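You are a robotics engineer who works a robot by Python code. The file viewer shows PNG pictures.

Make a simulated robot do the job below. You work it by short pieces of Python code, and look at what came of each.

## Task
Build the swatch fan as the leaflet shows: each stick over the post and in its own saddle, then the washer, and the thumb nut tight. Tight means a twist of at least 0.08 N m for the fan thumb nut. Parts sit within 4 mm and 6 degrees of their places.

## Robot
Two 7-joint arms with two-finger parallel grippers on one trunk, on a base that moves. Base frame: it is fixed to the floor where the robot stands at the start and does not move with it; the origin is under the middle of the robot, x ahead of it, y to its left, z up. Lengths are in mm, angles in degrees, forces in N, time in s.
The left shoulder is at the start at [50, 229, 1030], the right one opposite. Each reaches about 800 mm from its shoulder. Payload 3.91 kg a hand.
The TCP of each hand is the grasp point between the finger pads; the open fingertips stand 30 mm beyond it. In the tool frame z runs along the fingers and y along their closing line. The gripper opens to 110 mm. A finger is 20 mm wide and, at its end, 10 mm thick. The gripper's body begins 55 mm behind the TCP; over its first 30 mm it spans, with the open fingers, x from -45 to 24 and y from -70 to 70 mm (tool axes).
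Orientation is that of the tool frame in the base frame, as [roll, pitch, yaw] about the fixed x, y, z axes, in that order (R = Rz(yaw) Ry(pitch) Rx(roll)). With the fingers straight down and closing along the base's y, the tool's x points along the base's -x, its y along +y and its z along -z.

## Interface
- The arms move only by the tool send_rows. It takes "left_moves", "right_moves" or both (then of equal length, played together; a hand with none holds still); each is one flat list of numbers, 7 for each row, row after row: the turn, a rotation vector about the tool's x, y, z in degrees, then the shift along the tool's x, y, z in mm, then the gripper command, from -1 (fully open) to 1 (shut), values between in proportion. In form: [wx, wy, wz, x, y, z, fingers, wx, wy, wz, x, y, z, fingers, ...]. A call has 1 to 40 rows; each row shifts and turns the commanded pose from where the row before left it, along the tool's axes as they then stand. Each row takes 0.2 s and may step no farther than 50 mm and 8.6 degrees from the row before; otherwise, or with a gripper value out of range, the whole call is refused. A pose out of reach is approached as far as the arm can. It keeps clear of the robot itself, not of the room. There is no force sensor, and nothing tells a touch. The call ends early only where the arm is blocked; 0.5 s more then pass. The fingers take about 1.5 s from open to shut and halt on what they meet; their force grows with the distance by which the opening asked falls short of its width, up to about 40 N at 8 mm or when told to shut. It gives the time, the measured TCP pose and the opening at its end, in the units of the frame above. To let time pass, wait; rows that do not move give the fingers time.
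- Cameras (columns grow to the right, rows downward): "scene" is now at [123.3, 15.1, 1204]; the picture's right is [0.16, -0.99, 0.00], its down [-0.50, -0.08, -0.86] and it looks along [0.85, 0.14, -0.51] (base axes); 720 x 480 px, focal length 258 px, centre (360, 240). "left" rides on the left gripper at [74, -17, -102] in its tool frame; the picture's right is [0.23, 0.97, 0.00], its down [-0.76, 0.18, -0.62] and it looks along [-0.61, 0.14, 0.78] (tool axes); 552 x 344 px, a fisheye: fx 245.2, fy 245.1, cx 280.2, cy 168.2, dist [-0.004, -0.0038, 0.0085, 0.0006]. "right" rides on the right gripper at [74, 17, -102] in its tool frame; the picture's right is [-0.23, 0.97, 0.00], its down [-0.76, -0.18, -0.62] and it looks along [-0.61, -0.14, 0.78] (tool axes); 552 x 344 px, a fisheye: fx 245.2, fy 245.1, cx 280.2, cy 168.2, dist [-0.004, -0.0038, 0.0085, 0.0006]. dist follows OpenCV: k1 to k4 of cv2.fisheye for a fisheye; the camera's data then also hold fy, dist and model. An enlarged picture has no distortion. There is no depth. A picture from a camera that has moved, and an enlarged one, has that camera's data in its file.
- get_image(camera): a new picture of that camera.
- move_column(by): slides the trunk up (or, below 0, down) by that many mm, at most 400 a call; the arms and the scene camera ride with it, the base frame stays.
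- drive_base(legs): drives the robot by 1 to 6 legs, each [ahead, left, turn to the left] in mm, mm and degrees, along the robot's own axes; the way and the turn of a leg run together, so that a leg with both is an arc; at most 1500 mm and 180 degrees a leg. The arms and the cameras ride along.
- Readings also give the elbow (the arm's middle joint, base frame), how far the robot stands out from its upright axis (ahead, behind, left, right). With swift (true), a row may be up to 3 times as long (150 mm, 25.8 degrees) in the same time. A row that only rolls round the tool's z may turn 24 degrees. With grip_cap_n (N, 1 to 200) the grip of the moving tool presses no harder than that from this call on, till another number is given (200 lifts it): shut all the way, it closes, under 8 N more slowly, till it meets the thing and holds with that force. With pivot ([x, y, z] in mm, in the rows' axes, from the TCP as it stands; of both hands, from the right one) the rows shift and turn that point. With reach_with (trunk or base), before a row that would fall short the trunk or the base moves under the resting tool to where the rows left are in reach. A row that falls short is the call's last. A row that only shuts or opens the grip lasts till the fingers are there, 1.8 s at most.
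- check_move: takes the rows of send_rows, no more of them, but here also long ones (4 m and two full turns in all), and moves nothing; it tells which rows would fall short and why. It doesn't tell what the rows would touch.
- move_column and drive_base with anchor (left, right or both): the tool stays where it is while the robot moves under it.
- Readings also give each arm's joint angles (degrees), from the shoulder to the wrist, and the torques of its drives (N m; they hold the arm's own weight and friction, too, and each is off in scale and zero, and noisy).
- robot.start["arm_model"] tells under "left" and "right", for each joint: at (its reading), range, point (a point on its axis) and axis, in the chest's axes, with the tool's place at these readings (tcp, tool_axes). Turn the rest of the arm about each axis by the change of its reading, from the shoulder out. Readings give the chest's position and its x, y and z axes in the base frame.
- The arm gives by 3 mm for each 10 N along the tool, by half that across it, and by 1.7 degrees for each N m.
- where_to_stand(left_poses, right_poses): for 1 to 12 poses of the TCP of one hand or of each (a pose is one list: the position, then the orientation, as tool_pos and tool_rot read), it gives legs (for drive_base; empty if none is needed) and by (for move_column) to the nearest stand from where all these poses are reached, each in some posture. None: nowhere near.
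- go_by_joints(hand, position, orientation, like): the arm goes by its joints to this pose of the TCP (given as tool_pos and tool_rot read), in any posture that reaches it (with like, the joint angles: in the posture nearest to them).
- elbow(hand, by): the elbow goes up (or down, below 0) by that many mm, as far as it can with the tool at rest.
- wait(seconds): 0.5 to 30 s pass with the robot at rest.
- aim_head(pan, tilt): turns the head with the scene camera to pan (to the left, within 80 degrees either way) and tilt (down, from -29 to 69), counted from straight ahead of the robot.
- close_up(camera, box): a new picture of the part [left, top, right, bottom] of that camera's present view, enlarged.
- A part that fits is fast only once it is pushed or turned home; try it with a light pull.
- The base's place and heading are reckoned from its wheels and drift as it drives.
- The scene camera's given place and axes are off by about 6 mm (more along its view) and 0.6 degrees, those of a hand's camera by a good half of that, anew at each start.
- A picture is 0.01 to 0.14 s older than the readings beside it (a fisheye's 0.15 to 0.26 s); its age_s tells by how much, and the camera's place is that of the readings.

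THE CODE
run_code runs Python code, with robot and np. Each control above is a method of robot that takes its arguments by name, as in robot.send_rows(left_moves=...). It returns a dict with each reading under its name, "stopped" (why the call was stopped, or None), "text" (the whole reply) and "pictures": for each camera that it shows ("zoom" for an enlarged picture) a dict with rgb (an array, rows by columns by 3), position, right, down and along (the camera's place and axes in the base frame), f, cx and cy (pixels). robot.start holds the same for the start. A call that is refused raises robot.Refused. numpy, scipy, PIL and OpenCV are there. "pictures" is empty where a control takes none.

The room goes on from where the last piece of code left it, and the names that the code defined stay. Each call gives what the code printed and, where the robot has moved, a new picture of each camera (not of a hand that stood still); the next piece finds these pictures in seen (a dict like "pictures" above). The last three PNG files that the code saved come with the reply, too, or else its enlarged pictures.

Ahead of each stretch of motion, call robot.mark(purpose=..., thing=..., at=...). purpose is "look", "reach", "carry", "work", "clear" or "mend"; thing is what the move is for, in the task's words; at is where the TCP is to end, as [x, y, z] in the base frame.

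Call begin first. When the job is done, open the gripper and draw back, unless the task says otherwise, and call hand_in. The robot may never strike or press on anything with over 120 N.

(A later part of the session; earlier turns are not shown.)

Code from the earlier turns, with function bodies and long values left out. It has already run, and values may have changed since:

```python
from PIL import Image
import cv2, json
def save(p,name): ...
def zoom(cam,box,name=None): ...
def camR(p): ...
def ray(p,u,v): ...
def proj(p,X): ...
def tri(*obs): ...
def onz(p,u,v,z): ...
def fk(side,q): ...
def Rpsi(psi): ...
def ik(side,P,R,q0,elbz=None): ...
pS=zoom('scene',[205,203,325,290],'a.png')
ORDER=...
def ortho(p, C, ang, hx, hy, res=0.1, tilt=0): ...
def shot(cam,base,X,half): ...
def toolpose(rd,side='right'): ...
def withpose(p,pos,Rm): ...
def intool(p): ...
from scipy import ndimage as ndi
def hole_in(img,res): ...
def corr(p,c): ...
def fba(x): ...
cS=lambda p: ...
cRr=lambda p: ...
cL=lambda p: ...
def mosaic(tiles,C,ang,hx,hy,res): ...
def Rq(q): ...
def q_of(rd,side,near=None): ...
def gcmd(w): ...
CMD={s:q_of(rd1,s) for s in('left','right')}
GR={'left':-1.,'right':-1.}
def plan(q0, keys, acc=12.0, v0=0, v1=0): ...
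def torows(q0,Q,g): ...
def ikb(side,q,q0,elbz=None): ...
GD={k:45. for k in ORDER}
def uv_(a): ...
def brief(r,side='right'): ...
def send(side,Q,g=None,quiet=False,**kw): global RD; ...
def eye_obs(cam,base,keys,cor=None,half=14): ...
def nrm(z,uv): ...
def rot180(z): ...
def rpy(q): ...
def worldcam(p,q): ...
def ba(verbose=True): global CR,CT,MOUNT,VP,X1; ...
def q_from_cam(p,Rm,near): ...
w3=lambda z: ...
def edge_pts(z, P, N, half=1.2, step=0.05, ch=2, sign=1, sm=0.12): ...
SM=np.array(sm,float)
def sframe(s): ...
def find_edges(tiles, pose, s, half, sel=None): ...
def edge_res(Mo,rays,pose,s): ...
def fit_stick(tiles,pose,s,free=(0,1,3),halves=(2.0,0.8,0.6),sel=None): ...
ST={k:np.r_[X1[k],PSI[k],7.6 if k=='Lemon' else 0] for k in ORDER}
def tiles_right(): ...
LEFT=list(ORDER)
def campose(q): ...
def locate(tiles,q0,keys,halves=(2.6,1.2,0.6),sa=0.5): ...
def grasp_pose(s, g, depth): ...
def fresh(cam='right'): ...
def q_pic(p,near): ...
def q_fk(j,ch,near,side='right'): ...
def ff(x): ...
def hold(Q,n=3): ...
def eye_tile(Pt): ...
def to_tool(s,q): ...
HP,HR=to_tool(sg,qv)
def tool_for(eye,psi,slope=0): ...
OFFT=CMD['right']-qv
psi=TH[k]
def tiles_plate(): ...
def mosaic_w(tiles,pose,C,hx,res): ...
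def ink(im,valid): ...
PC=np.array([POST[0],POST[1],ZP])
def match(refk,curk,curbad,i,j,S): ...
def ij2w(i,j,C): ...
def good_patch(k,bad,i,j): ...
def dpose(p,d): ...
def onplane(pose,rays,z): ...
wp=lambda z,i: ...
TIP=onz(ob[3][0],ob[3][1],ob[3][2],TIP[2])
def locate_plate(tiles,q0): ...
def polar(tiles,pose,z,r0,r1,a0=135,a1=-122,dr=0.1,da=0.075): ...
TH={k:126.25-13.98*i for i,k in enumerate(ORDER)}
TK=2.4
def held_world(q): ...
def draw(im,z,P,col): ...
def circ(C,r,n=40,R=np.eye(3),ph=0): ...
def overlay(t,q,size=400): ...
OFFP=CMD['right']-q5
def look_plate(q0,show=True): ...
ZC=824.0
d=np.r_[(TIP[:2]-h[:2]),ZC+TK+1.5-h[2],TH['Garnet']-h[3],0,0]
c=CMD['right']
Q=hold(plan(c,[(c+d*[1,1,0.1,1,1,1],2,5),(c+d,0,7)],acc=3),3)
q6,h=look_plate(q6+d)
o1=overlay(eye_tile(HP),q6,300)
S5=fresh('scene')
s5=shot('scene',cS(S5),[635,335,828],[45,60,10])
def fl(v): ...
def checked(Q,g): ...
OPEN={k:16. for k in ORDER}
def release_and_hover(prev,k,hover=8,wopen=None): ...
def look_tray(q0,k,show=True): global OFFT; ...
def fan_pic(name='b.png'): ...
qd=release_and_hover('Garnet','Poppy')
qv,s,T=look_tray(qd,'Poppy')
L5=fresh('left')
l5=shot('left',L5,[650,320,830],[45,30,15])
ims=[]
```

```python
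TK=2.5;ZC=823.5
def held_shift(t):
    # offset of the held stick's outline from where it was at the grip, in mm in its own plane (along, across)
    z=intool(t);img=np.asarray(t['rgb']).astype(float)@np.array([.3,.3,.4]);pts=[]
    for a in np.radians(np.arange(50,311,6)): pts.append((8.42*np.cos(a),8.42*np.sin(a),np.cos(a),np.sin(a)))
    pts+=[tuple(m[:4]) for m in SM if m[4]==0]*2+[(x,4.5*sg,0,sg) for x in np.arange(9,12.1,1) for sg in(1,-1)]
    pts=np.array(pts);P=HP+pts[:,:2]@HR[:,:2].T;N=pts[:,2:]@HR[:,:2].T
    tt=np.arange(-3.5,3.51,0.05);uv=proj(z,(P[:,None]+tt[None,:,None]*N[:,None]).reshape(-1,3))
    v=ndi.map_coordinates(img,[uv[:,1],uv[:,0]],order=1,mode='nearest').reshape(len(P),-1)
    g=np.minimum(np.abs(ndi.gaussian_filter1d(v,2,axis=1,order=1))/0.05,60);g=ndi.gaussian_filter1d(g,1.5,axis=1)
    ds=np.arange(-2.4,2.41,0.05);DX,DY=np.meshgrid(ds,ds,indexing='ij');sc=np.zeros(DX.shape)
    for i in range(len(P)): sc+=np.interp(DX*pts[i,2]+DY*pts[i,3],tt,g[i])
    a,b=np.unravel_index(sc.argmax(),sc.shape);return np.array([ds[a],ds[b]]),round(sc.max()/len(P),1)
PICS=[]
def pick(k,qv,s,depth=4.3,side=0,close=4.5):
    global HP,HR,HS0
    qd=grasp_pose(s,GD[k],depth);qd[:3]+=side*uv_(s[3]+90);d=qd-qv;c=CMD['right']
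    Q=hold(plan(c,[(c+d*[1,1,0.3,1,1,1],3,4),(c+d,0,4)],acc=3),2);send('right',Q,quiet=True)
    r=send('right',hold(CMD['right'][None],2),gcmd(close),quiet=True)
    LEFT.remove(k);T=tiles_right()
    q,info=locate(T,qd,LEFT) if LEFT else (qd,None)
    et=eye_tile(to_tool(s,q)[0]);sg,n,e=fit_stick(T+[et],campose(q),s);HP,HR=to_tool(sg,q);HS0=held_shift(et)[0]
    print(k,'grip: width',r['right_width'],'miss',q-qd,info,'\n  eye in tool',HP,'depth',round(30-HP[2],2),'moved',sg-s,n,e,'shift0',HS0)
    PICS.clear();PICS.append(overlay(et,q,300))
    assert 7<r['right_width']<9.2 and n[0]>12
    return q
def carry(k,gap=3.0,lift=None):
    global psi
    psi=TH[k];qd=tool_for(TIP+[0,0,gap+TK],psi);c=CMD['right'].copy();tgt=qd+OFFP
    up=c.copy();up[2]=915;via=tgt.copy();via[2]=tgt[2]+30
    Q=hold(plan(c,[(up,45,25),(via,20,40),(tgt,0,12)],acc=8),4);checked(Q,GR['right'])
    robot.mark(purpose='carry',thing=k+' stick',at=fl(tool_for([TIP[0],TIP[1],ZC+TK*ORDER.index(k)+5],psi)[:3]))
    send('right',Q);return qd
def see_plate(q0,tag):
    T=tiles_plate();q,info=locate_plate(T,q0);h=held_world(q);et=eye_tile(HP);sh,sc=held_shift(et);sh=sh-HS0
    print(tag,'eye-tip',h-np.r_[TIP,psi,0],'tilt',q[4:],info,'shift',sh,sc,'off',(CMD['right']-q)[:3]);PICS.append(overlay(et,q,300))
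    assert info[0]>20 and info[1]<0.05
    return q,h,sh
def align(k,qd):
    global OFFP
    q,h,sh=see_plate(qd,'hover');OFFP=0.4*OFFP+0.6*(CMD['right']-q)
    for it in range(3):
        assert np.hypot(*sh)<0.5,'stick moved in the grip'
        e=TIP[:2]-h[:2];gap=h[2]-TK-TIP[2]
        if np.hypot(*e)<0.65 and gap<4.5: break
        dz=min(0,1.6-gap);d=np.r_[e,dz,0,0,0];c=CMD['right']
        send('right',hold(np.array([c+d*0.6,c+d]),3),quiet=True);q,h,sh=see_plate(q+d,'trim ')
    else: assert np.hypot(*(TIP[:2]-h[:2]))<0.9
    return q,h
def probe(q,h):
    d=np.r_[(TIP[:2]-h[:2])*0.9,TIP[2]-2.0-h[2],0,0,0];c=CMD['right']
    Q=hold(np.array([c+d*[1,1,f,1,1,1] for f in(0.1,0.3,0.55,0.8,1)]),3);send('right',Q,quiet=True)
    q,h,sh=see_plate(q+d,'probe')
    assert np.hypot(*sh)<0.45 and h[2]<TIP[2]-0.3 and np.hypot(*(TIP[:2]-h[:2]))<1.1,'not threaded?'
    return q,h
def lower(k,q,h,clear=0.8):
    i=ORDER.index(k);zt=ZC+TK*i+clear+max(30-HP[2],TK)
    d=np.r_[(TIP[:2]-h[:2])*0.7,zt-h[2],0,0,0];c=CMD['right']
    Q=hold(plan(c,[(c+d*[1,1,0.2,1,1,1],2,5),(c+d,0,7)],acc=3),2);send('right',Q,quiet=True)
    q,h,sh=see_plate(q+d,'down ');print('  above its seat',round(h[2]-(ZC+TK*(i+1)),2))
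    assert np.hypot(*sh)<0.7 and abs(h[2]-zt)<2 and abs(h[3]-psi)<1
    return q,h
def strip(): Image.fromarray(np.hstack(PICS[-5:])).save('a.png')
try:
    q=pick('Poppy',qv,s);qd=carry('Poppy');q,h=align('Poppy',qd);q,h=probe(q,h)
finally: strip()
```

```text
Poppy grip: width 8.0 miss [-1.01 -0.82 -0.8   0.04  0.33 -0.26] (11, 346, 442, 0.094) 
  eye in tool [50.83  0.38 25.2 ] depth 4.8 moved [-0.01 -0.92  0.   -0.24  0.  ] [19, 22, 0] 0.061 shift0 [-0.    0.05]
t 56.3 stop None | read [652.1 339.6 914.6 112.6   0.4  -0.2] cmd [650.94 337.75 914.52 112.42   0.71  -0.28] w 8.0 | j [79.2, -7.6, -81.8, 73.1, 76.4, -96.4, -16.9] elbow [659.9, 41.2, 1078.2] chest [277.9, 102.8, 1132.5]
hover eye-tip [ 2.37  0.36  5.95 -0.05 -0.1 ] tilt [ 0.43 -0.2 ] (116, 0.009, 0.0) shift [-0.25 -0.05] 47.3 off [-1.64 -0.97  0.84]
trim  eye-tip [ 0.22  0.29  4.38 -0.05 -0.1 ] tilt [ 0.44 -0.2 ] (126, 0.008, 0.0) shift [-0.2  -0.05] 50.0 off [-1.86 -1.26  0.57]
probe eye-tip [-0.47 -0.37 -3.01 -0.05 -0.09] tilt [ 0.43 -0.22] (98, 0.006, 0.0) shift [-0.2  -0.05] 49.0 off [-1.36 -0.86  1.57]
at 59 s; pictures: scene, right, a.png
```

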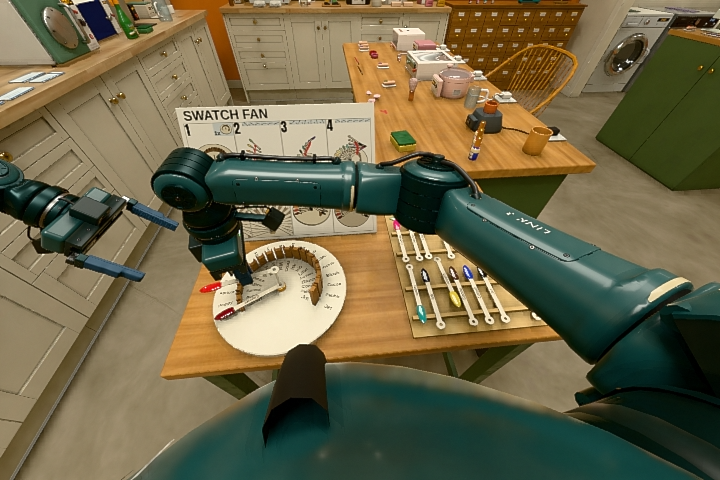

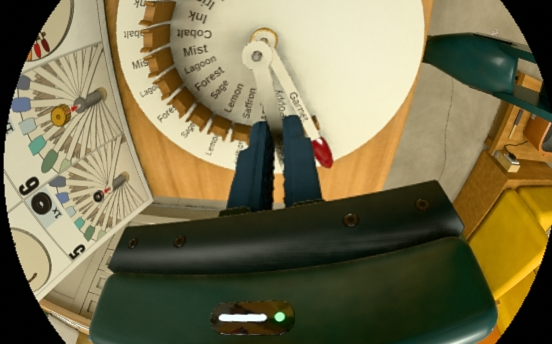

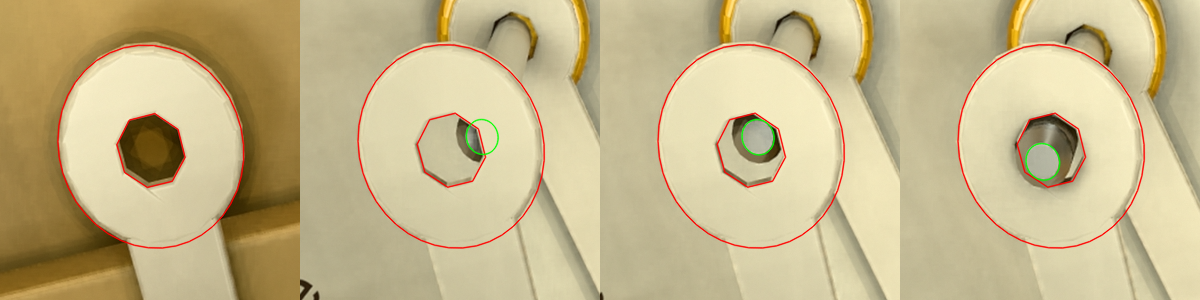

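```python
def finish(k,nxt,q,h):
    q,h=lower(k,q,h)
    qd=release_and_hover(k,nxt);qv,s,T=look_tray(qd,nxt);print('miss',qv-qd)
    return qv,s
try: qv,s=finish('Poppy','Apricot',q,h)
finally: strip()
z=fan_pic()
```

```text
down  eye-tip [ -0.46  -0.65 -50.7    0.    -0.09] tilt [ 0.42 -0.27] (46, 0.006, 0.0) shift [-0.25 -0.2 ] 46.4 off [-0.98 -0.29  0.95]
  above its seat 3.72
t 68.9 stop None | read [ 846.9 -186.6  855.9  184.4    0.3   -0.2] cmd [ 845.27 -187.02  855.58  184.3     0.27   -0.18] w 16.1 | j [68.7, 68.5, -77.4, 86.5, 82.8, -81.9, -150.3] elbow [589.4, -338.0, 1091.2] chest [277.8, 104.4, 1133.2]
tray: seen [ 846.02 -187.72  853.66  184.39    0.2    -0.24] (10, 546, 696, 0.093) off [-0.76  0.7   1.91 -0.09  0.08  0.05] 
  stick moved [-0.08  0.06  0.    0.14  0.  ] [24, 47, 0] 0.06
miss [-0.5  -0.17 -0.13  0.19  0.2  -0.24]
at 69 s; pictures: scene, right, a.png, b.png
```

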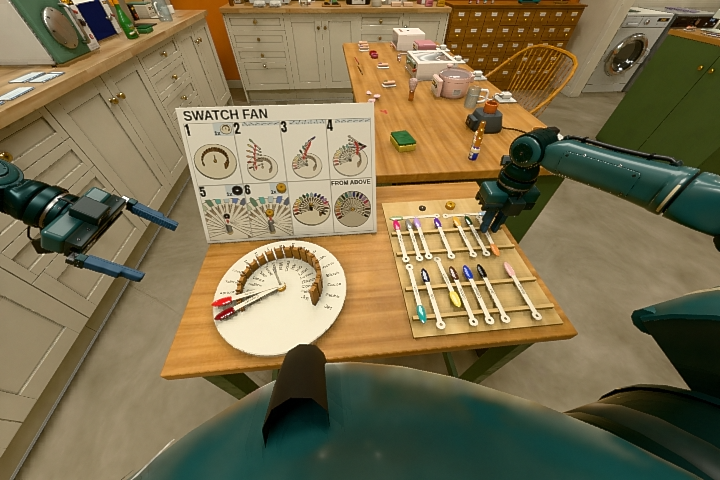

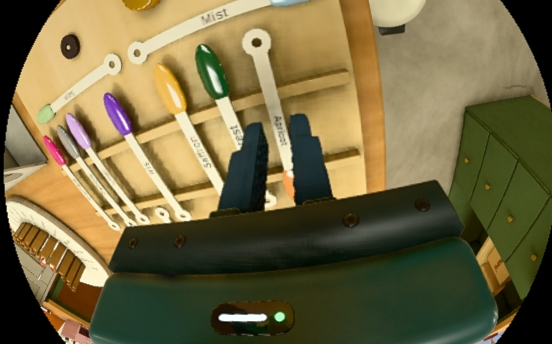

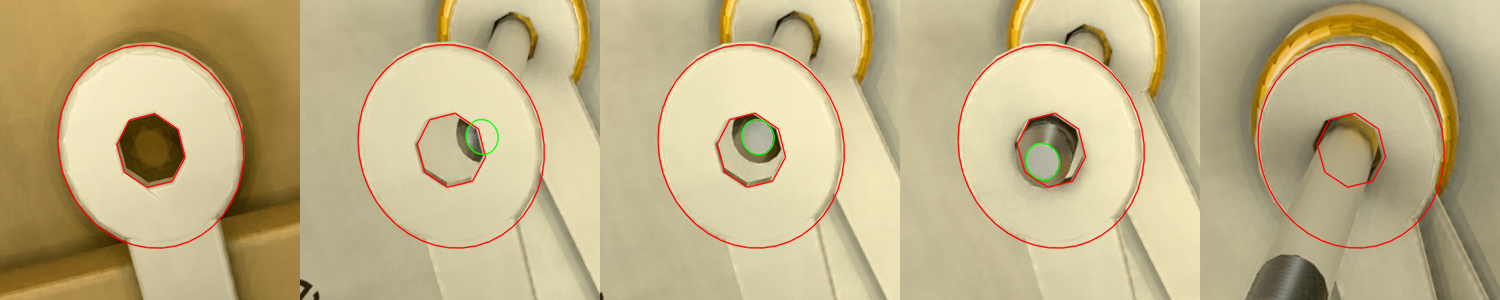

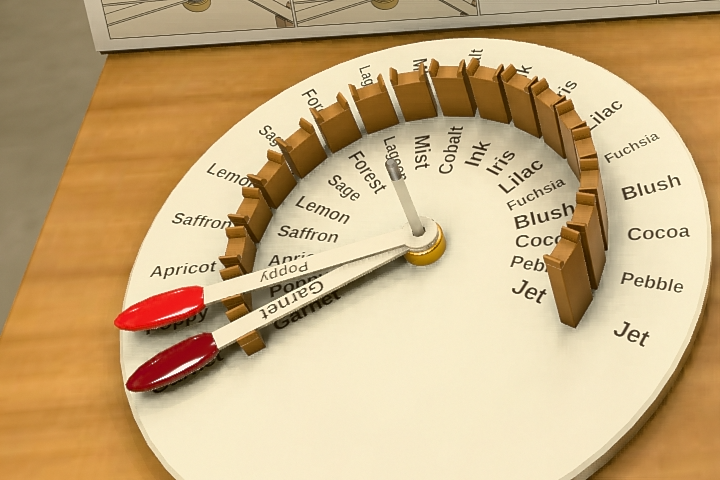

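```python
T=tiles_right()+[zoom('right',[30,10,170,140])]
for k in('Mist','Sage'):
    s_,n,e=fit_stick(T,campose(qv),ST[k]);print(k,s_,n,e,ST[k])
    if n[0]>15 and n[1]>30: ST[k]=s_
WT=(zoom('right',[40,15,100,75]),campose(qv))
def cycle(k,nxt,qv,s,**kw):
    try:
        q=pick(k,qv,s,**kw);qd=carry(k);q,h=align(k,qd);q,h=probe(q,h)
        out=finish(k,nxt,q,h)
    finally: Image.fromarray(np.hstack(PICS[-5:])).resize((200*len(PICS[-5:]),200)).save('a.png')
    fan_pic();return out
qv,s=cycle('Apricot','Saffron',qv,s,depth=4.1)
```

```text
Mist [ 915.61 -100.74  805.82  -82.66    0.  ] [24, 56, 0] 0.103 [ 915.59 -100.79  805.82  -82.64    0.  ]
Sage [915.09 -76.2  805.82  97.36   0.  ] [24, 56, 9] 0.081 [915.07 -76.23 805.82  97.49   0.  ]
Apricot grip: width 7.6 miss [-0.84  0.26  0.64  0.07  0.14  0.4 ] (9, 387, 446, 0.082) 
  eye in tool [56.66 -0.2  26.68] depth 3.32 moved [-0.12  0.4   0.    0.31  0.  ] [23, 27, 0] 0.074 shift0 [-0.    0.05]
t 78.0 stop None | read [661.6 348.4 916.4  98.    0.4   0.3] cmd [660.83 346.48 915.94  97.96   0.46   0.34] w 7.6 | j [80.2, -9.3, -82.0, 68.3, 77.7, -95.6, -5.3] elbow [654.7, 49.9, 1082.9] chest [277.8, 104.4, 1132.7]
hover eye-tip [ 0.17 -0.05  5.78 -0.05 -0.19] tilt [0.33 0.46] (110, 0.013, 0.0) shift [0.1 0.2] 51.9 off [-0.91 -0.84  0.89]
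probe eye-tip [-0.33  0.42 -2.79 -0.05 -0.18] tilt [0.32 0.45] (104, 0.012, 0.01) shift [0.05 0.3 ] 48.6 off [-0.56 -1.26  1.67]
down  eye-tip [  0.17   0.37 -50.    -0.03  -0.17] tilt [0.31 0.41] (50, 0.011, 0.0) shift [-0.1  0.3] 45.3 off [-0.8  -1.5   1.37]
  above its seat 1.92
t 89.3 stop None | read [ 819.7 -129.3  856.1    7.3   -0.1    0.3] cmd [ 818.57 -128.86  855.72    7.2     0.08    0.05] w 16.1 | j [63.8, 65.8, -71.2, 95.9, 79.2, -85.6, 37.7] elbow [594.9, -326.0, 1069.9] chest [277.3, 103.4, 1130.4]
tray: seen [ 819.11 -130.71  854.63    7.45   -0.25    0.27] (9, 439, 486, 0.086) off [-0.55  1.85  1.09 -0.25  0.33 -0.22] 
  stick moved [-0.05 -0.05  0.    0.19  0.  ] [24, 43, 3] 0.073
miss [-0.21 -1.15  0.83  0.17 -0.25  0.27]
at 89 s; pictures: scene, right, a.png, b.png
```

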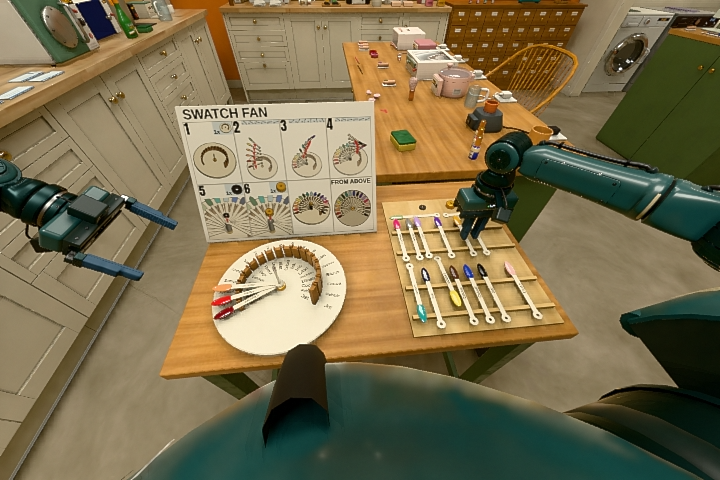

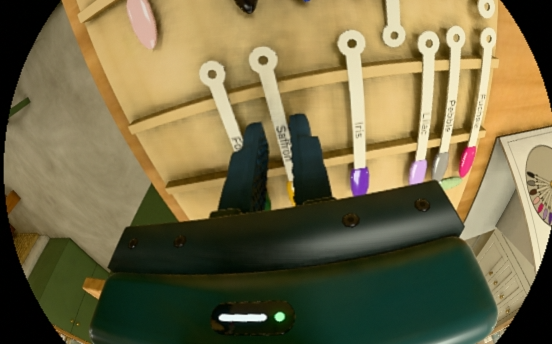

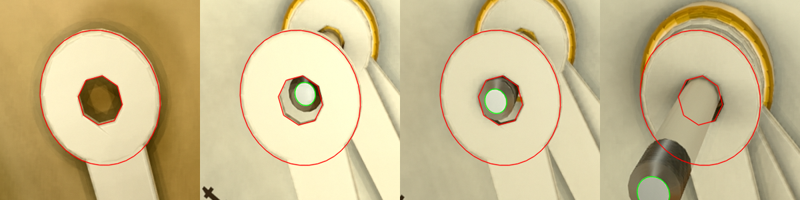

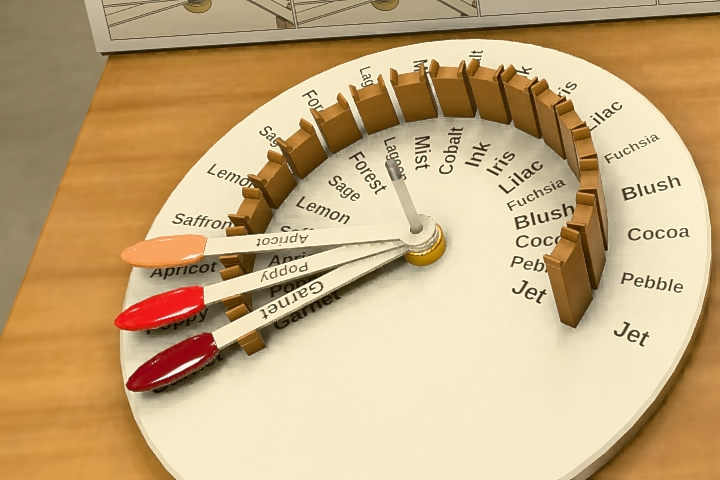

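```python
GD['Lemon']=19.5;HOV={k:8 for k in ORDER};HOV.update(Lemon=13,Sage=18,Mist=12)
def finish(k,nxt,q,h):
    q,h=lower(k,q,h)
    qd=release_and_hover(k,nxt,hover=HOV[nxt]);qv,s,T=look_tray(qd,nxt);print('miss',qv-qd)
    return qv,s
qv,s=cycle('Saffron','Lemon',qv,s,depth=4.1)
T=tiles_right();print(fit_stick(T,campose(qv),s,free=(0,1,2,3,4),halves=(1,0.6)))
```

```text
Saffron grip: width 8.1 miss [-0.1   2.31 -0.51 -0.02  0.35 -0.11] (8, 350, 393, 0.087) 
  eye in tool [44.75 -0.21 25.67] depth 4.33 moved [0.02 2.08 0.   0.33 0.  ] [24, 22, 0] 0.075 shift0 [-0.    0.05]
t 97.9 stop None | read [671.2 335.7 917.6  84.3   0.4  -0.3] cmd [673.11 334.98 914.74  83.9    0.56  -0.2 ] w 8.1 | j [79.7, -6.9, -81.5, 70.2, 76.9, -96.0, 7.9] elbow [663.0, 39.0, 1082.0] chest [277.7, 103.9, 1134.7]
hover eye-tip [-1.31 -0.47  6.56  0.23  0.02] tilt [ 0.33 -0.13] (99, 0.011, 0.0) shift [0.05 0.2 ] 52.9 off [ 0.68 -0.36 -0.15]
trim  eye-tip [-0.44  0.57  4.55  0.23  0.02] tilt [ 0.33 -0.12] (101, 0.013, 0.0) shift [0.05 0.25] 53.2 off [ 1.12 -0.94 -0.6 ]
trim  eye-tip [0.58 0.57 3.53 0.22 0.02] tilt [ 0.33 -0.12] (101, 0.01, 0.0) shift [0.05 0.25] 51.3 off [ 0.53 -1.51 -0.03]
trim  eye-tip [-0.48 -0.46  2.54  0.22  0.03] tilt [ 0.33 -0.13] (100, 0.012, 0.0) shift [0.1  0.25] 53.7 off [ 1.02 -1.04  0.96]
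probe eye-tip [ 0.68 -0.33 -1.93  0.23  0.02] tilt [ 0.33 -0.13] (95, 0.012, 0.0) shift [0.05 0.25] 50.9 off [ 0.3  -0.76  0.9 ]
down  eye-tip [  0.26  -0.44 -47.31   0.31   0.18] tilt [ 0.18 -0.14] (45, 0.013, 0.0) shift [0.1 0.2] 46.4 off [ 0.32 -0.36  1.3 ]
  above its seat 2.11
t 112.5 stop None | read [749.7 -50.8 853.1 186.9  -7.9  -0.3] cmd [749.23 -51.44 853.36 186.85  -8.11  -0.22] w 14.2 | j [68.1, 59.6, -79.2, 105.9, 84.0, -89.4, -125.1] elbow [618.6, -305.1, 1068.6] chest [277.0, 104.1, 1133.2]
tray: seen [748.94 -51.72 851.69 186.96  -8.09  -0.4 ] (11, 547, 594, 0.088) off [ 0.29  0.28  1.68 -0.12 -0.02  0.18] 
  stick moved [ 0.11 -0.16  0.    0.64  0.  ] [24, 20, 0] 0.053
miss [-0.84  1.56 -0.59 -0.14  0.35 -0.4 ]
(array([762.81, -51.84, 806.97, 187.94,   9.59]), [24, 20, 0], 0.047)
at 113 s; pictures: scene, right, a.png, b.png
```

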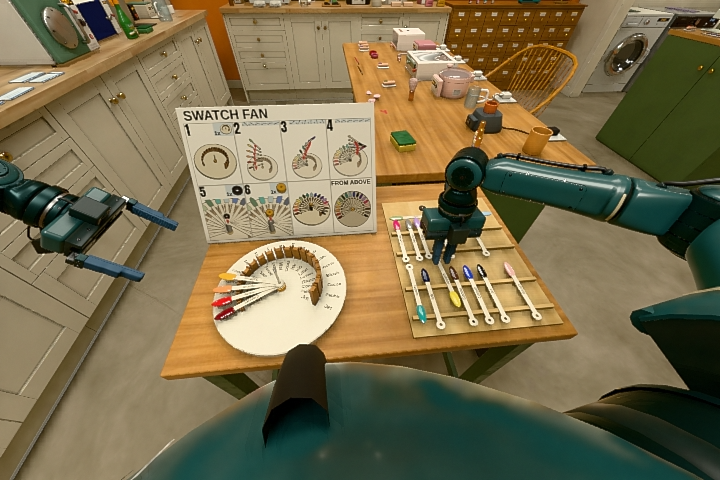

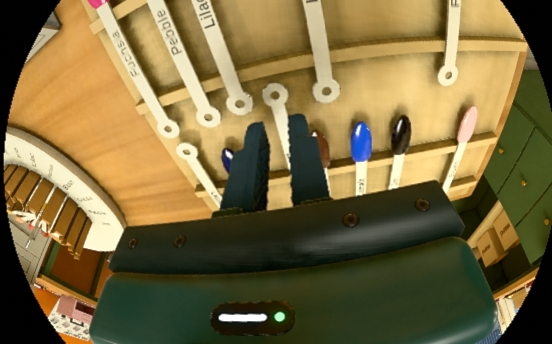

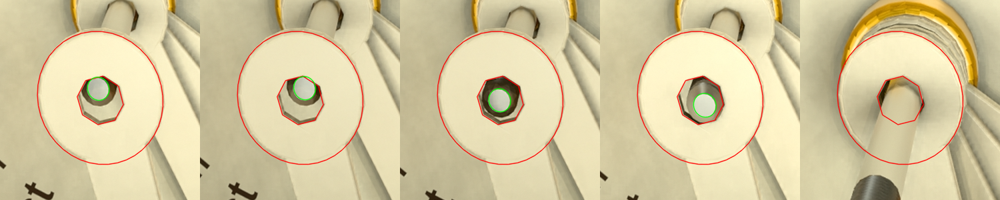

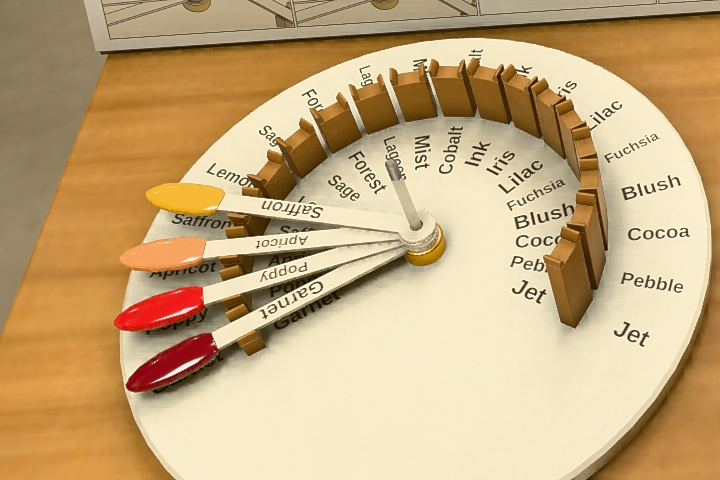

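```python
s=np.array([762.78,-51.82,806.9,187.3,8.44])
qd=grasp_pose(s,19.5,-10);qd[:3]+=-0.7*uv_(s[3]+90);d=np.r_[np.round((qd-qv)[:3]),0,0,0];print(qd-qv,d)
c=CMD['right'];send('right',hold(np.array([c+0.6*d,c+d]),3))
q2,s2,T=look_tray(qv+d,'Lemon');print('moved',q2-qv);qv=q2
def finger_overlay(q,qg,w,name):
    t=zoom('right',[230,60,350,180]);z=withpose(t,*campose(q));im=np.asarray(t['rgb']).astype(np.uint8).copy();R=Rq(qg)
    for sg in(1,-1):
        for zt_,col in((30,(255,0,0)),(20,(0,255,255))):
            P=np.array([[-10,sg*w/2,zt_],[10,sg*w/2,zt_],[10,sg*(w/2+10.5),zt_],[-10,sg*(w/2+10.5),zt_]]);draw(im,z,qg[:3]+P@R.T,col)
    Image.fromarray(im).save(name)
qg=grasp_pose(s,19.5,3.8);qg[:3]+=-0.7*uv_(s[3]+90);d=np.r_[np.round((qg-qv)[:3]),0,0,0];print(qg-qv,d)
finger_overlay(qv,qv+d,14,'a.png')
```

```text
[ 0.45 -1.11 -2.36  0.34 -0.35  0.4 ] [ 0. -1. -2.  0.  0.  0.]
t 113.6 stop None | read [748.9 -52.2 851.3 186.9  -7.9  -0.3] cmd [749.23 -52.44 851.36 186.85  -8.11  -0.22] w 14.2 | j [67.8, 59.8, -79.3, 105.9, 83.8, -89.0, -125.2] elbow [618.1, -301.8, 1069.3] chest [277.0, 104.1, 1133.2]
tray: seen [748.36 -53.29 849.1  186.95  -8.08  -0.39] (10, 532, 581, 0.087) off [ 0.86  0.85  2.26 -0.1  -0.03  0.17] 
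  stick moved [ 0.11 -0.17  0.    0.63  0.  ] [24, 26, 0] 0.061
moved [-0.57 -1.57 -2.59 -0.02  0.02  0.01]
[ -0.99   0.2  -13.42   0.35  -0.36   0.39] [ -1.   0. -13.   0.   0.   0.]
at 114 s; pictures: scene, a.png
```

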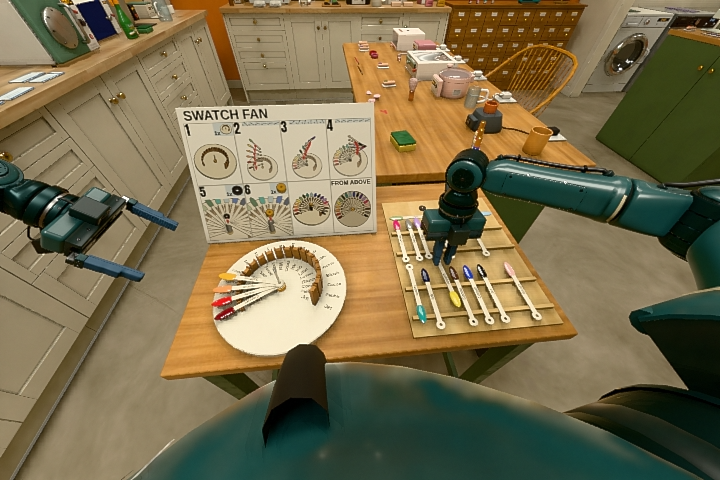

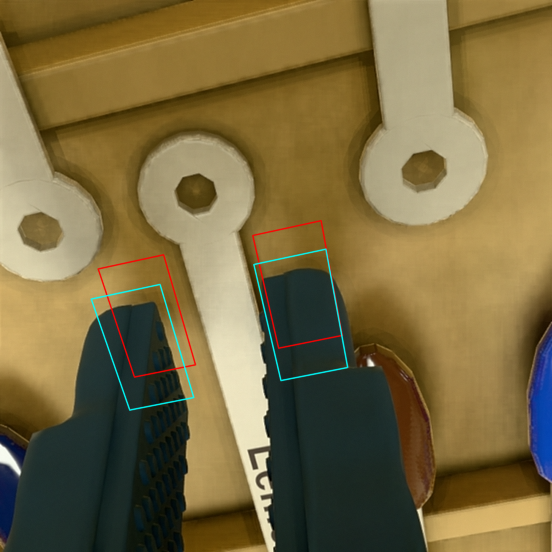

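```python
def pick(k,qv,s,depth=4.2,side=0,close=4.5,d=None):
    global HP,HR,HS0
    qd=grasp_pose(s,GD[k],depth);qd[:3]+=side*uv_(s[3]+90)
    if d is None:
        d=qd-qv;d[3:]=np.where(np.abs(d[3:])>0.55,d[3:],0)
    else: qd=qv+d
    c=CMD['right']
    Q=hold(plan(c,[(c+d*[1,1,0.3,1,1,1],3,4),(c+d,0,4)],acc=3),2);send('right',Q,quiet=True)
    r=send('right',hold(CMD['right'][None],2),gcmd(close),quiet=True)
    LEFT.remove(k);T=tiles_right()
    q,info=locate(T,qv+d,LEFT) if LEFT else (qv+d,None)
    et=eye_tile(to_tool(s,q)[0]);sg,n,e=fit_stick(T+[et],campose(q),s,halves=(3,1.2,0.6));HP,HR=to_tool(sg,q);HS0=held_shift(et)[0]
    print(k,'grip: width',r['right_width'],'asked',d[:3],'miss',q-qv-d,info,'\n  eye in tool',HP,'depth',round(30-HP[2],2),'moved',sg-s,n,e,'shift0',HS0,'heading in tool',round(np.degrees(np.arctan2(HR[1,0],-HR[0,0])),2))
    PICS.clear();PICS.append(overlay(et,q,300))
    assert 7<r['right_width']<9.2 and n[0]>12
    return q
q=pick('Lemon',qv,s,d=np.array([-0.3,0,-13.2,0,0,0]))
strip();z=zoom('right',[230,60,350,180],'b.png')
S=fresh('scene');z=shot('scene',cS(S),[705,-60,815],[75,40,12]);save(z,'c.png')
```

```text
Lemon grip: width 8.0 asked [ -0.3   0.  -13.2] miss [ 0.98  1.04  1.61 -0.02  0.01  0.01] (10, 464, 488, 0.083) 
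  eye in tool [17.83  0.04 28.39] depth 1.61 moved [-0.18  1.36  0.   -0.51  0.  ] [14, 6, 0] 0.039 shift0 [0.05 0.05] heading in tool -0.13
at 116 s; pictures: scene, right, a.png, b.png, c.png
```

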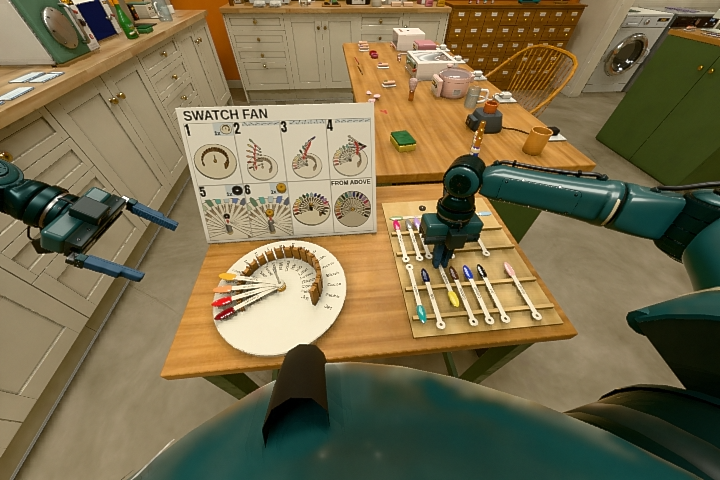

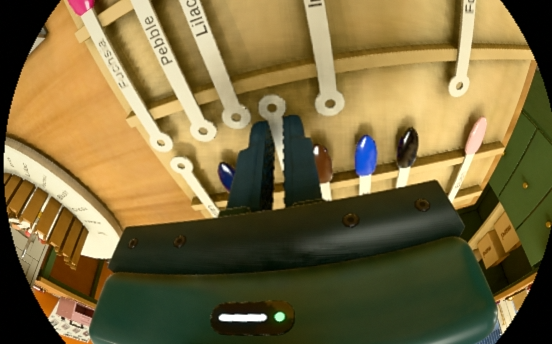

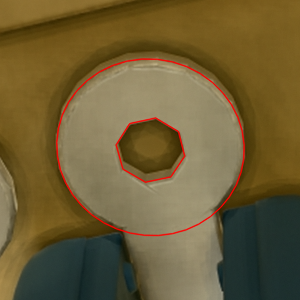

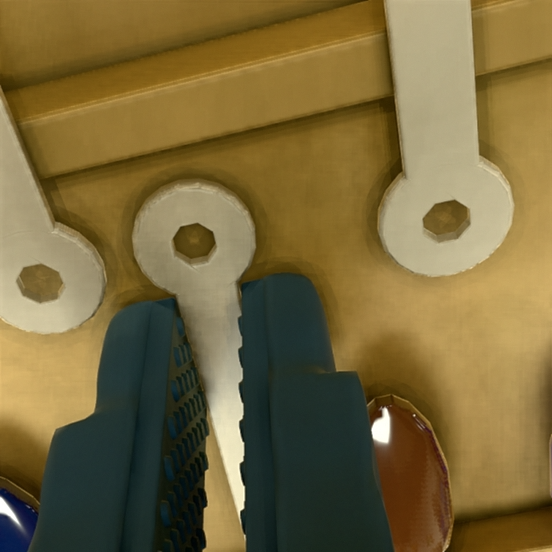

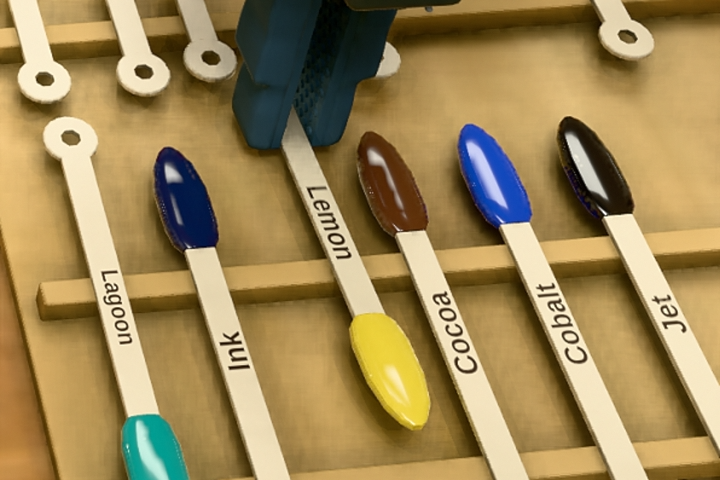

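```python
def grip(k,q,s,close=4.5):
    global HP,HR,HS0
    r=send('right',hold(CMD['right'][None],2),gcmd(close),quiet=True)
    if k in LEFT: LEFT.remove(k)
    T=tiles_right()
    q2,info=locate(T,q,LEFT) if LEFT else (q,None)
    et=eye_tile(to_tool(s,q2)[0]);sg,n,e=fit_stick(T+[et],campose(q2),s,halves=(3,1.2,0.6));HP,HR=to_tool(sg,q2);HS0=held_shift(et)[0]
    print(k,'grip: width',r['right_width'],'hand moved',(q2-q)[:3],info,'\n  eye in tool',HP,'depth',round(30-HP[2],2),'moved',sg-s,n,e,'shift0',HS0,'heading in tool',round(np.degrees(np.arctan2(HR[1,0],-HR[0,0])),2))
    PICS.clear();PICS.append(overlay(et,q2,300))
    assert 7<r['right_width']<9.2 and n[0]>10
    return q2
s=held_world(q);s[4]=8.44
robot.mark(purpose='mend',thing='Lemon stick',at=fl(q[:3]+[-1,0,-2.2]))
send('right',CMD['right'][None],gcmd(13),quiet=True)
d=np.array([-1.2,-0.2,-2.3,0,0,0]);c=CMD['right'];send('right',hold(np.array([c+0.6*d,c+d]),3),quiet=True)
T=tiles_right();q2,info=locate(T,q+d,LEFT);print('miss',q2-q-d,info,'depth',30-to_tool(s,q2)[0][2])
if 30-to_tool(s,q2)[0][2]>2.7: q=grip('Lemon',q2,s);strip()
```

```text
miss [ 0.47  0.15  0.02 -0.02 -0.02  0.03] (10, 442, 470, 0.084) depth 3.9782980032041984
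Lemon grip: width 8.1 hand moved [ 0.16  0.14 -0.01] (10, 439, 465, 0.083) 
  eye in tool [18.28 -0.5  26.01] depth 3.99 moved [0.14 0.69 0.   1.14 0.  ] [4, 6, 0] 0.086 shift0 [-0.    0.55] heading in tool 1.02
Traceback (most recent call last):
  File "code47", line 18, in <module>
    if 30-to_tool(s,q2)[0][2]>2.7: q=grip('Lemon',q2,s);strip()
                                     ~~~~^^^^^^^^^^^^^^
  File "code47", line 11, in grip
    assert 7<r['right_width']<9.2 and n[0]>10
           ^^^^^^^^^^^^^^^^^^^^^^^^^^^^^^^^^^
AssertionError
at 119 s; pictures: scene, 501_zoom.png, 502_zoom.png, 503_zoom.png
```

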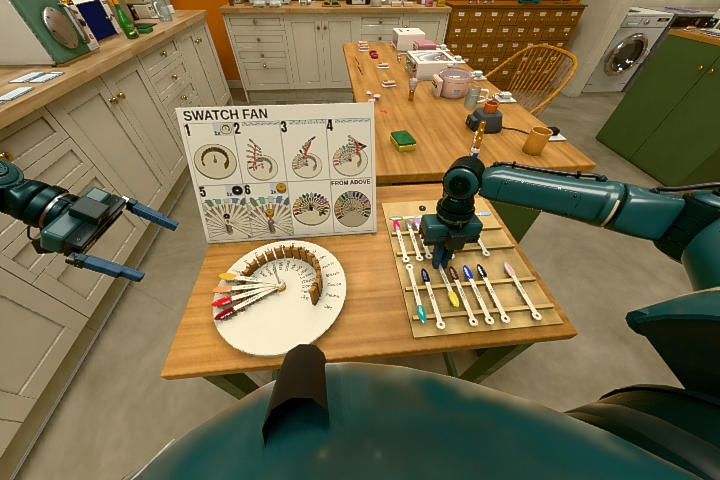

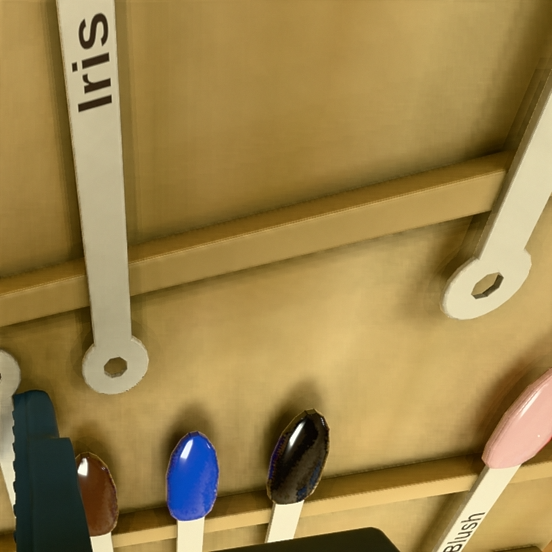

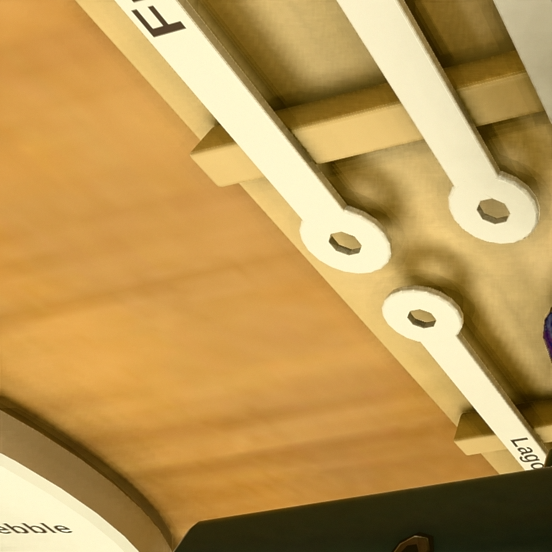

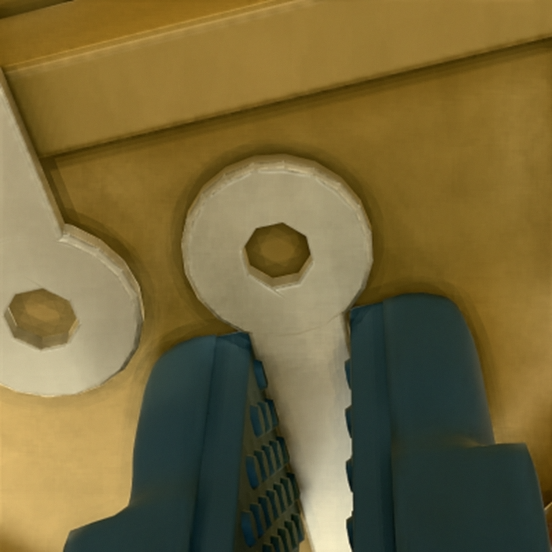

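```python
def find_edges(tiles,pose,s,half,sel=None):
    O,R=sframe(s);Mo=SM if sel is None else SM[sel(SM)]
    P=O+Mo[:,:2]@R[:,:2].T;N=Mo[:,2:4]@R[:,:2].T
    v=pose[0]-P;facing=(v*N).sum(1)/(v@R[:,2]);keep=~((Mo[:,4]==0)&(facing>0.12));Mo,P,N=Mo[keep],P[keep],N[keep]
    best=np.zeros(len(P));bf=np.zeros(len(P));X=P.copy()
    for t in tiles:
        z=withpose(t,*pose);uv=proj(z,P);H,W=t['rgb'].shape[:2];front=((P-pose[0])@pose[1])[:,2]>20
        m=front&(uv[:,0]>8)&(uv[:,0]<W-8)&(uv[:,1]>8)&(uv[:,1]<H-8)&(t['f']>bf)
        if not m.any(): continue
        o,g=edge_pts(z,P[m],N[m],half=half,ch=(.25,.3,.45),sm=0.15)
        Xi=P[m]+o[:,None]*N[m];ui=proj(z,Xi-0.7*N[m]);A=np.asarray(t['rgb'])
        b_,r_=[ndi.map_coordinates(A[...,c].astype(float),[ui[:,1],ui[:,0]],order=1) for c in(2,0)]
        g=np.where((b_>70)&(b_>0.6*r_)&(b_<r_)&(np.abs(o)<half-0.11),g,0)
        idx=np.where(m)[0];ok=g>0;X[idx[ok]]=Xi[ok];best[idx[ok]]=g[ok];bf[idx[ok]]=t['f']
    ok=best>25
    return Mo[ok],(X[ok]-pose[0])@pose[1],best[ok]
def measure_held(k,q,s):
    global HP,HR,HS0
    T=tiles_right();q2,info=locate(T,q,LEFT) if LEFT else (q,None)
    s=s.copy();s[3]=q2[3];Pt=to_tool(s,q2)[0];Pt[1]=0;s[:3]=q2[:3]+Rq(q2)@Pt
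    et=eye_tile(Pt);sg,n,e=fit_stick(T+[et],campose(q2),s,free=(0,1),halves=(2,0.9,0.6));HP,HR=to_tool(sg,q2);HS0=held_shift(et)[0]
    print(k,'held: hand',(q2-q)[:3],info,'eye in tool',HP,'depth',round(30-HP[2],2),n,e,'shift0',HS0)
    PICS.clear();PICS.append(overlay(et,q2,300))
    assert n[0]>=8 and abs(HP[1])<0.7
    return q2
def grip(k,q,s,close=4.5):
    r=send('right',hold(CMD['right'][None],2),gcmd(close),quiet=True);print('width',r['right_width'])
    if k in LEFT: LEFT.remove(k)
    q2=measure_held(k,q,s);assert 7<r['right_width']<9.2
    return q2
try: q=measure_held('Lemon',q2,s)
finally: strip()
```

```text
Lemon held: hand [ 0.19  0.12 -0.  ] (10, 393, 418, 0.079) eye in tool [18.26  0.03 26.01] depth 3.99 [12, 7, 0] 0.062 shift0 [-0.05 -0.  ]
at 119 s; pictures: a.png
```

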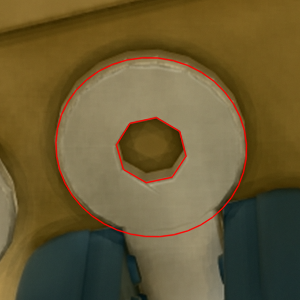

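```python
def align(k,qd):
    global OFFP
    q,h,sh=see_plate(qd,'hover');OFFP=0.5*OFFP+0.5*(CMD['right']-q)
    for it in range(3):
        assert np.hypot(*sh)<0.55,'stick moved in the grip'
        e=TIP[:2]-h[:2];gap=h[2]-TK-TIP[2]
        if np.hypot(*e)<(0.8 if it==0 else 0.95) and gap<5: break
        dz=min(0,2.0-gap);d=np.r_[e*(0.85 if it==0 else 0.65),dz,0,0,0];c=CMD['right']
        send('right',hold(np.array([c+d*0.6,c+d]),3),quiet=True);q0=q;q,h,sh=see_plate(q+d,'trim ');print('     extra',(q-q0-d)[:3])
    else: assert np.hypot(*(TIP[:2]-h[:2]))<1.0
    return q,h
def probe(q,h):
    d=np.r_[(TIP[:2]-h[:2])*0.6,TIP[2]-2.0-h[2],0,0,0];c=CMD['right']
    Q=hold(np.array([c+d*[1,1,f,1,1,1] for f in(0.12,0.32,0.56,0.8,1)]),3);send('right',Q,quiet=True)
    q,h,sh=see_plate(q+d,'probe')
    assert np.hypot(*sh)<0.5 and h[2]<TIP[2]+0.2 and np.hypot(*(TIP[:2]-h[:2]))<1.15,'not threaded?'
    return q,h
try:
    qd=carry('Lemon');q,h=align('Lemon',qd);q,h=probe(q,h)
finally:
    strip();L5=fresh('left');l5=shot('left',L5,[685,335,880],[45,30,25]);Image.fromarray(rot180(l5)).save('b.png');fan_pic('c.png')
```

```text
t 125.3 stop None | read [675.1 309.8 917.2  70.5   0.5  -0.8] cmd [675.61 307.96 914.6   70.13   0.57  -0.46] w 8.1 | j [79.7, -1.9, -81.4, 76.9, 77.5, -97.0, 23.1] elbow [674.1, 11.8, 1078.2] chest [277.8, 103.3, 1130.1]
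hover eye-tip [ 0.37  1.05  5.82  0.22 -0.06] tilt [ 0.41 -0.58] (78, 0.012, 0.0) shift [-0.05  0.1 ] 48.0 off [-0.14 -1.67 -0.01]
trim  eye-tip [-0.59 -0.41  4.35 -0.27 -0.05] tilt [ 0.4  -0.58] (76, 0.011, 0.0) shift [-0.05  0.1 ] 49.9 off [ 0.35 -1.05  0.13]
     extra [-0.49 -0.62 -0.15]
probe eye-tip [-0.41  0.49 -1.43 -0.23 -0.06] tilt [ 0.41 -0.59] (72, 0.01, 0.0) shift [-0.1  0.1] 49.2 off [ 0.54 -1.72 -0.44]
at 128 s; pictures: scene, right, a.png, b.png, c.png
```

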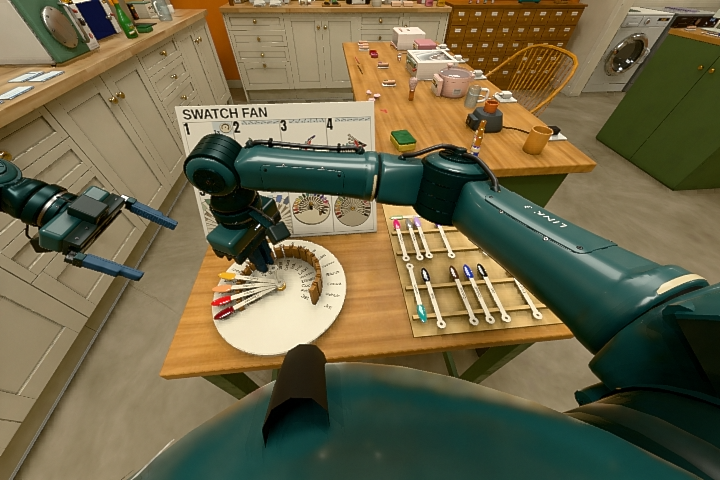

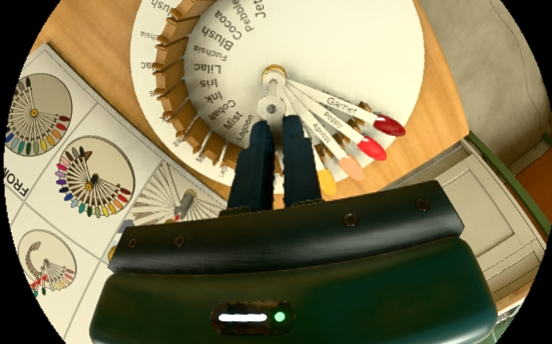

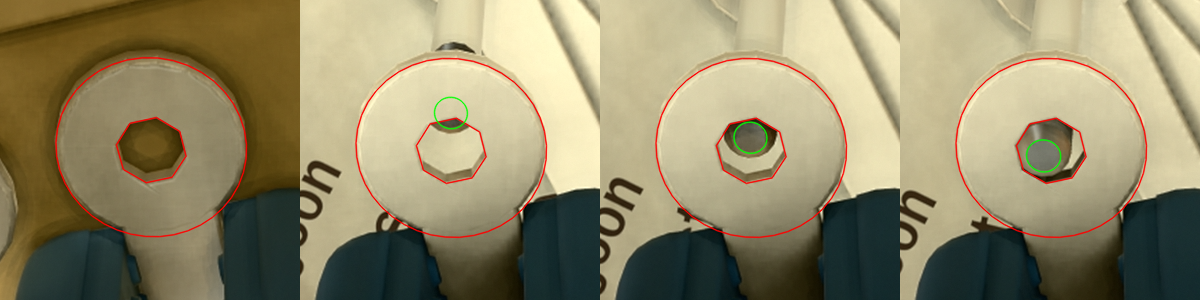

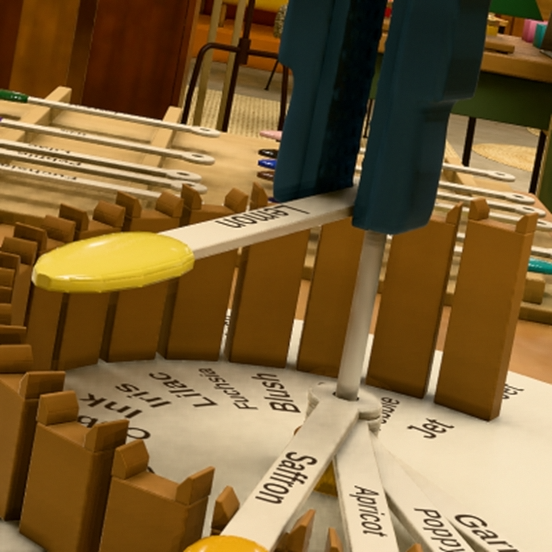

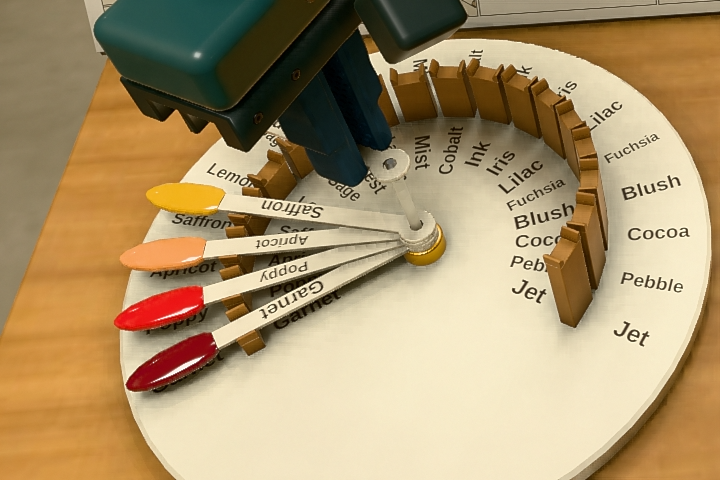

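```python
try: qv,s=finish('Lemon','Sage',q,h)
finally: Image.fromarray(PICS[-1]).save('a.png')
z=fan_pic()
qg=grasp_pose(s,36,2.5);d=qg-qv;print(d);finger_overlay(qv,qg,14,'c.png')
```

```text
down  eye-tip [ -0.27  -0.19 -45.33  -0.22   0.04] tilt [ 0.3  -0.67] (46, 0.009, 0.0) shift [ 0.   -0.05] 42.5 off [ 0.74 -1.35  0.23]
  above its seat 1.59
t 136.5 stop None | read [909.8 -37.8 858.2  97.5  -0.1   0.3] cmd [911.34 -39.65 856.08  97.26  -0.03   0.17] w 14.2 | j [76.1, 41.7, -80.1, 66.7, 80.5, -86.6, -56.7] elbow [673.5, -222.2, 1069.7] chest [277.4, 103.1, 1125.8]
tray: seen [910.44 -39.28 856.4   97.43   0.06   0.31] (7, 293, 349, 0.084) off [ 0.9  -0.37 -0.32 -0.17 -0.09 -0.14] 
  stick moved [0.06 0.04 0.   0.06 0.  ] [15, 37, 0] 0.06
miss [-0.04  1.22  2.58  0.08  0.06  0.31]
[  0.06  -1.19 -23.08  -0.02  -0.06  -0.31]
at 137 s; pictures: scene, right, a.png, b.png, c.png
```

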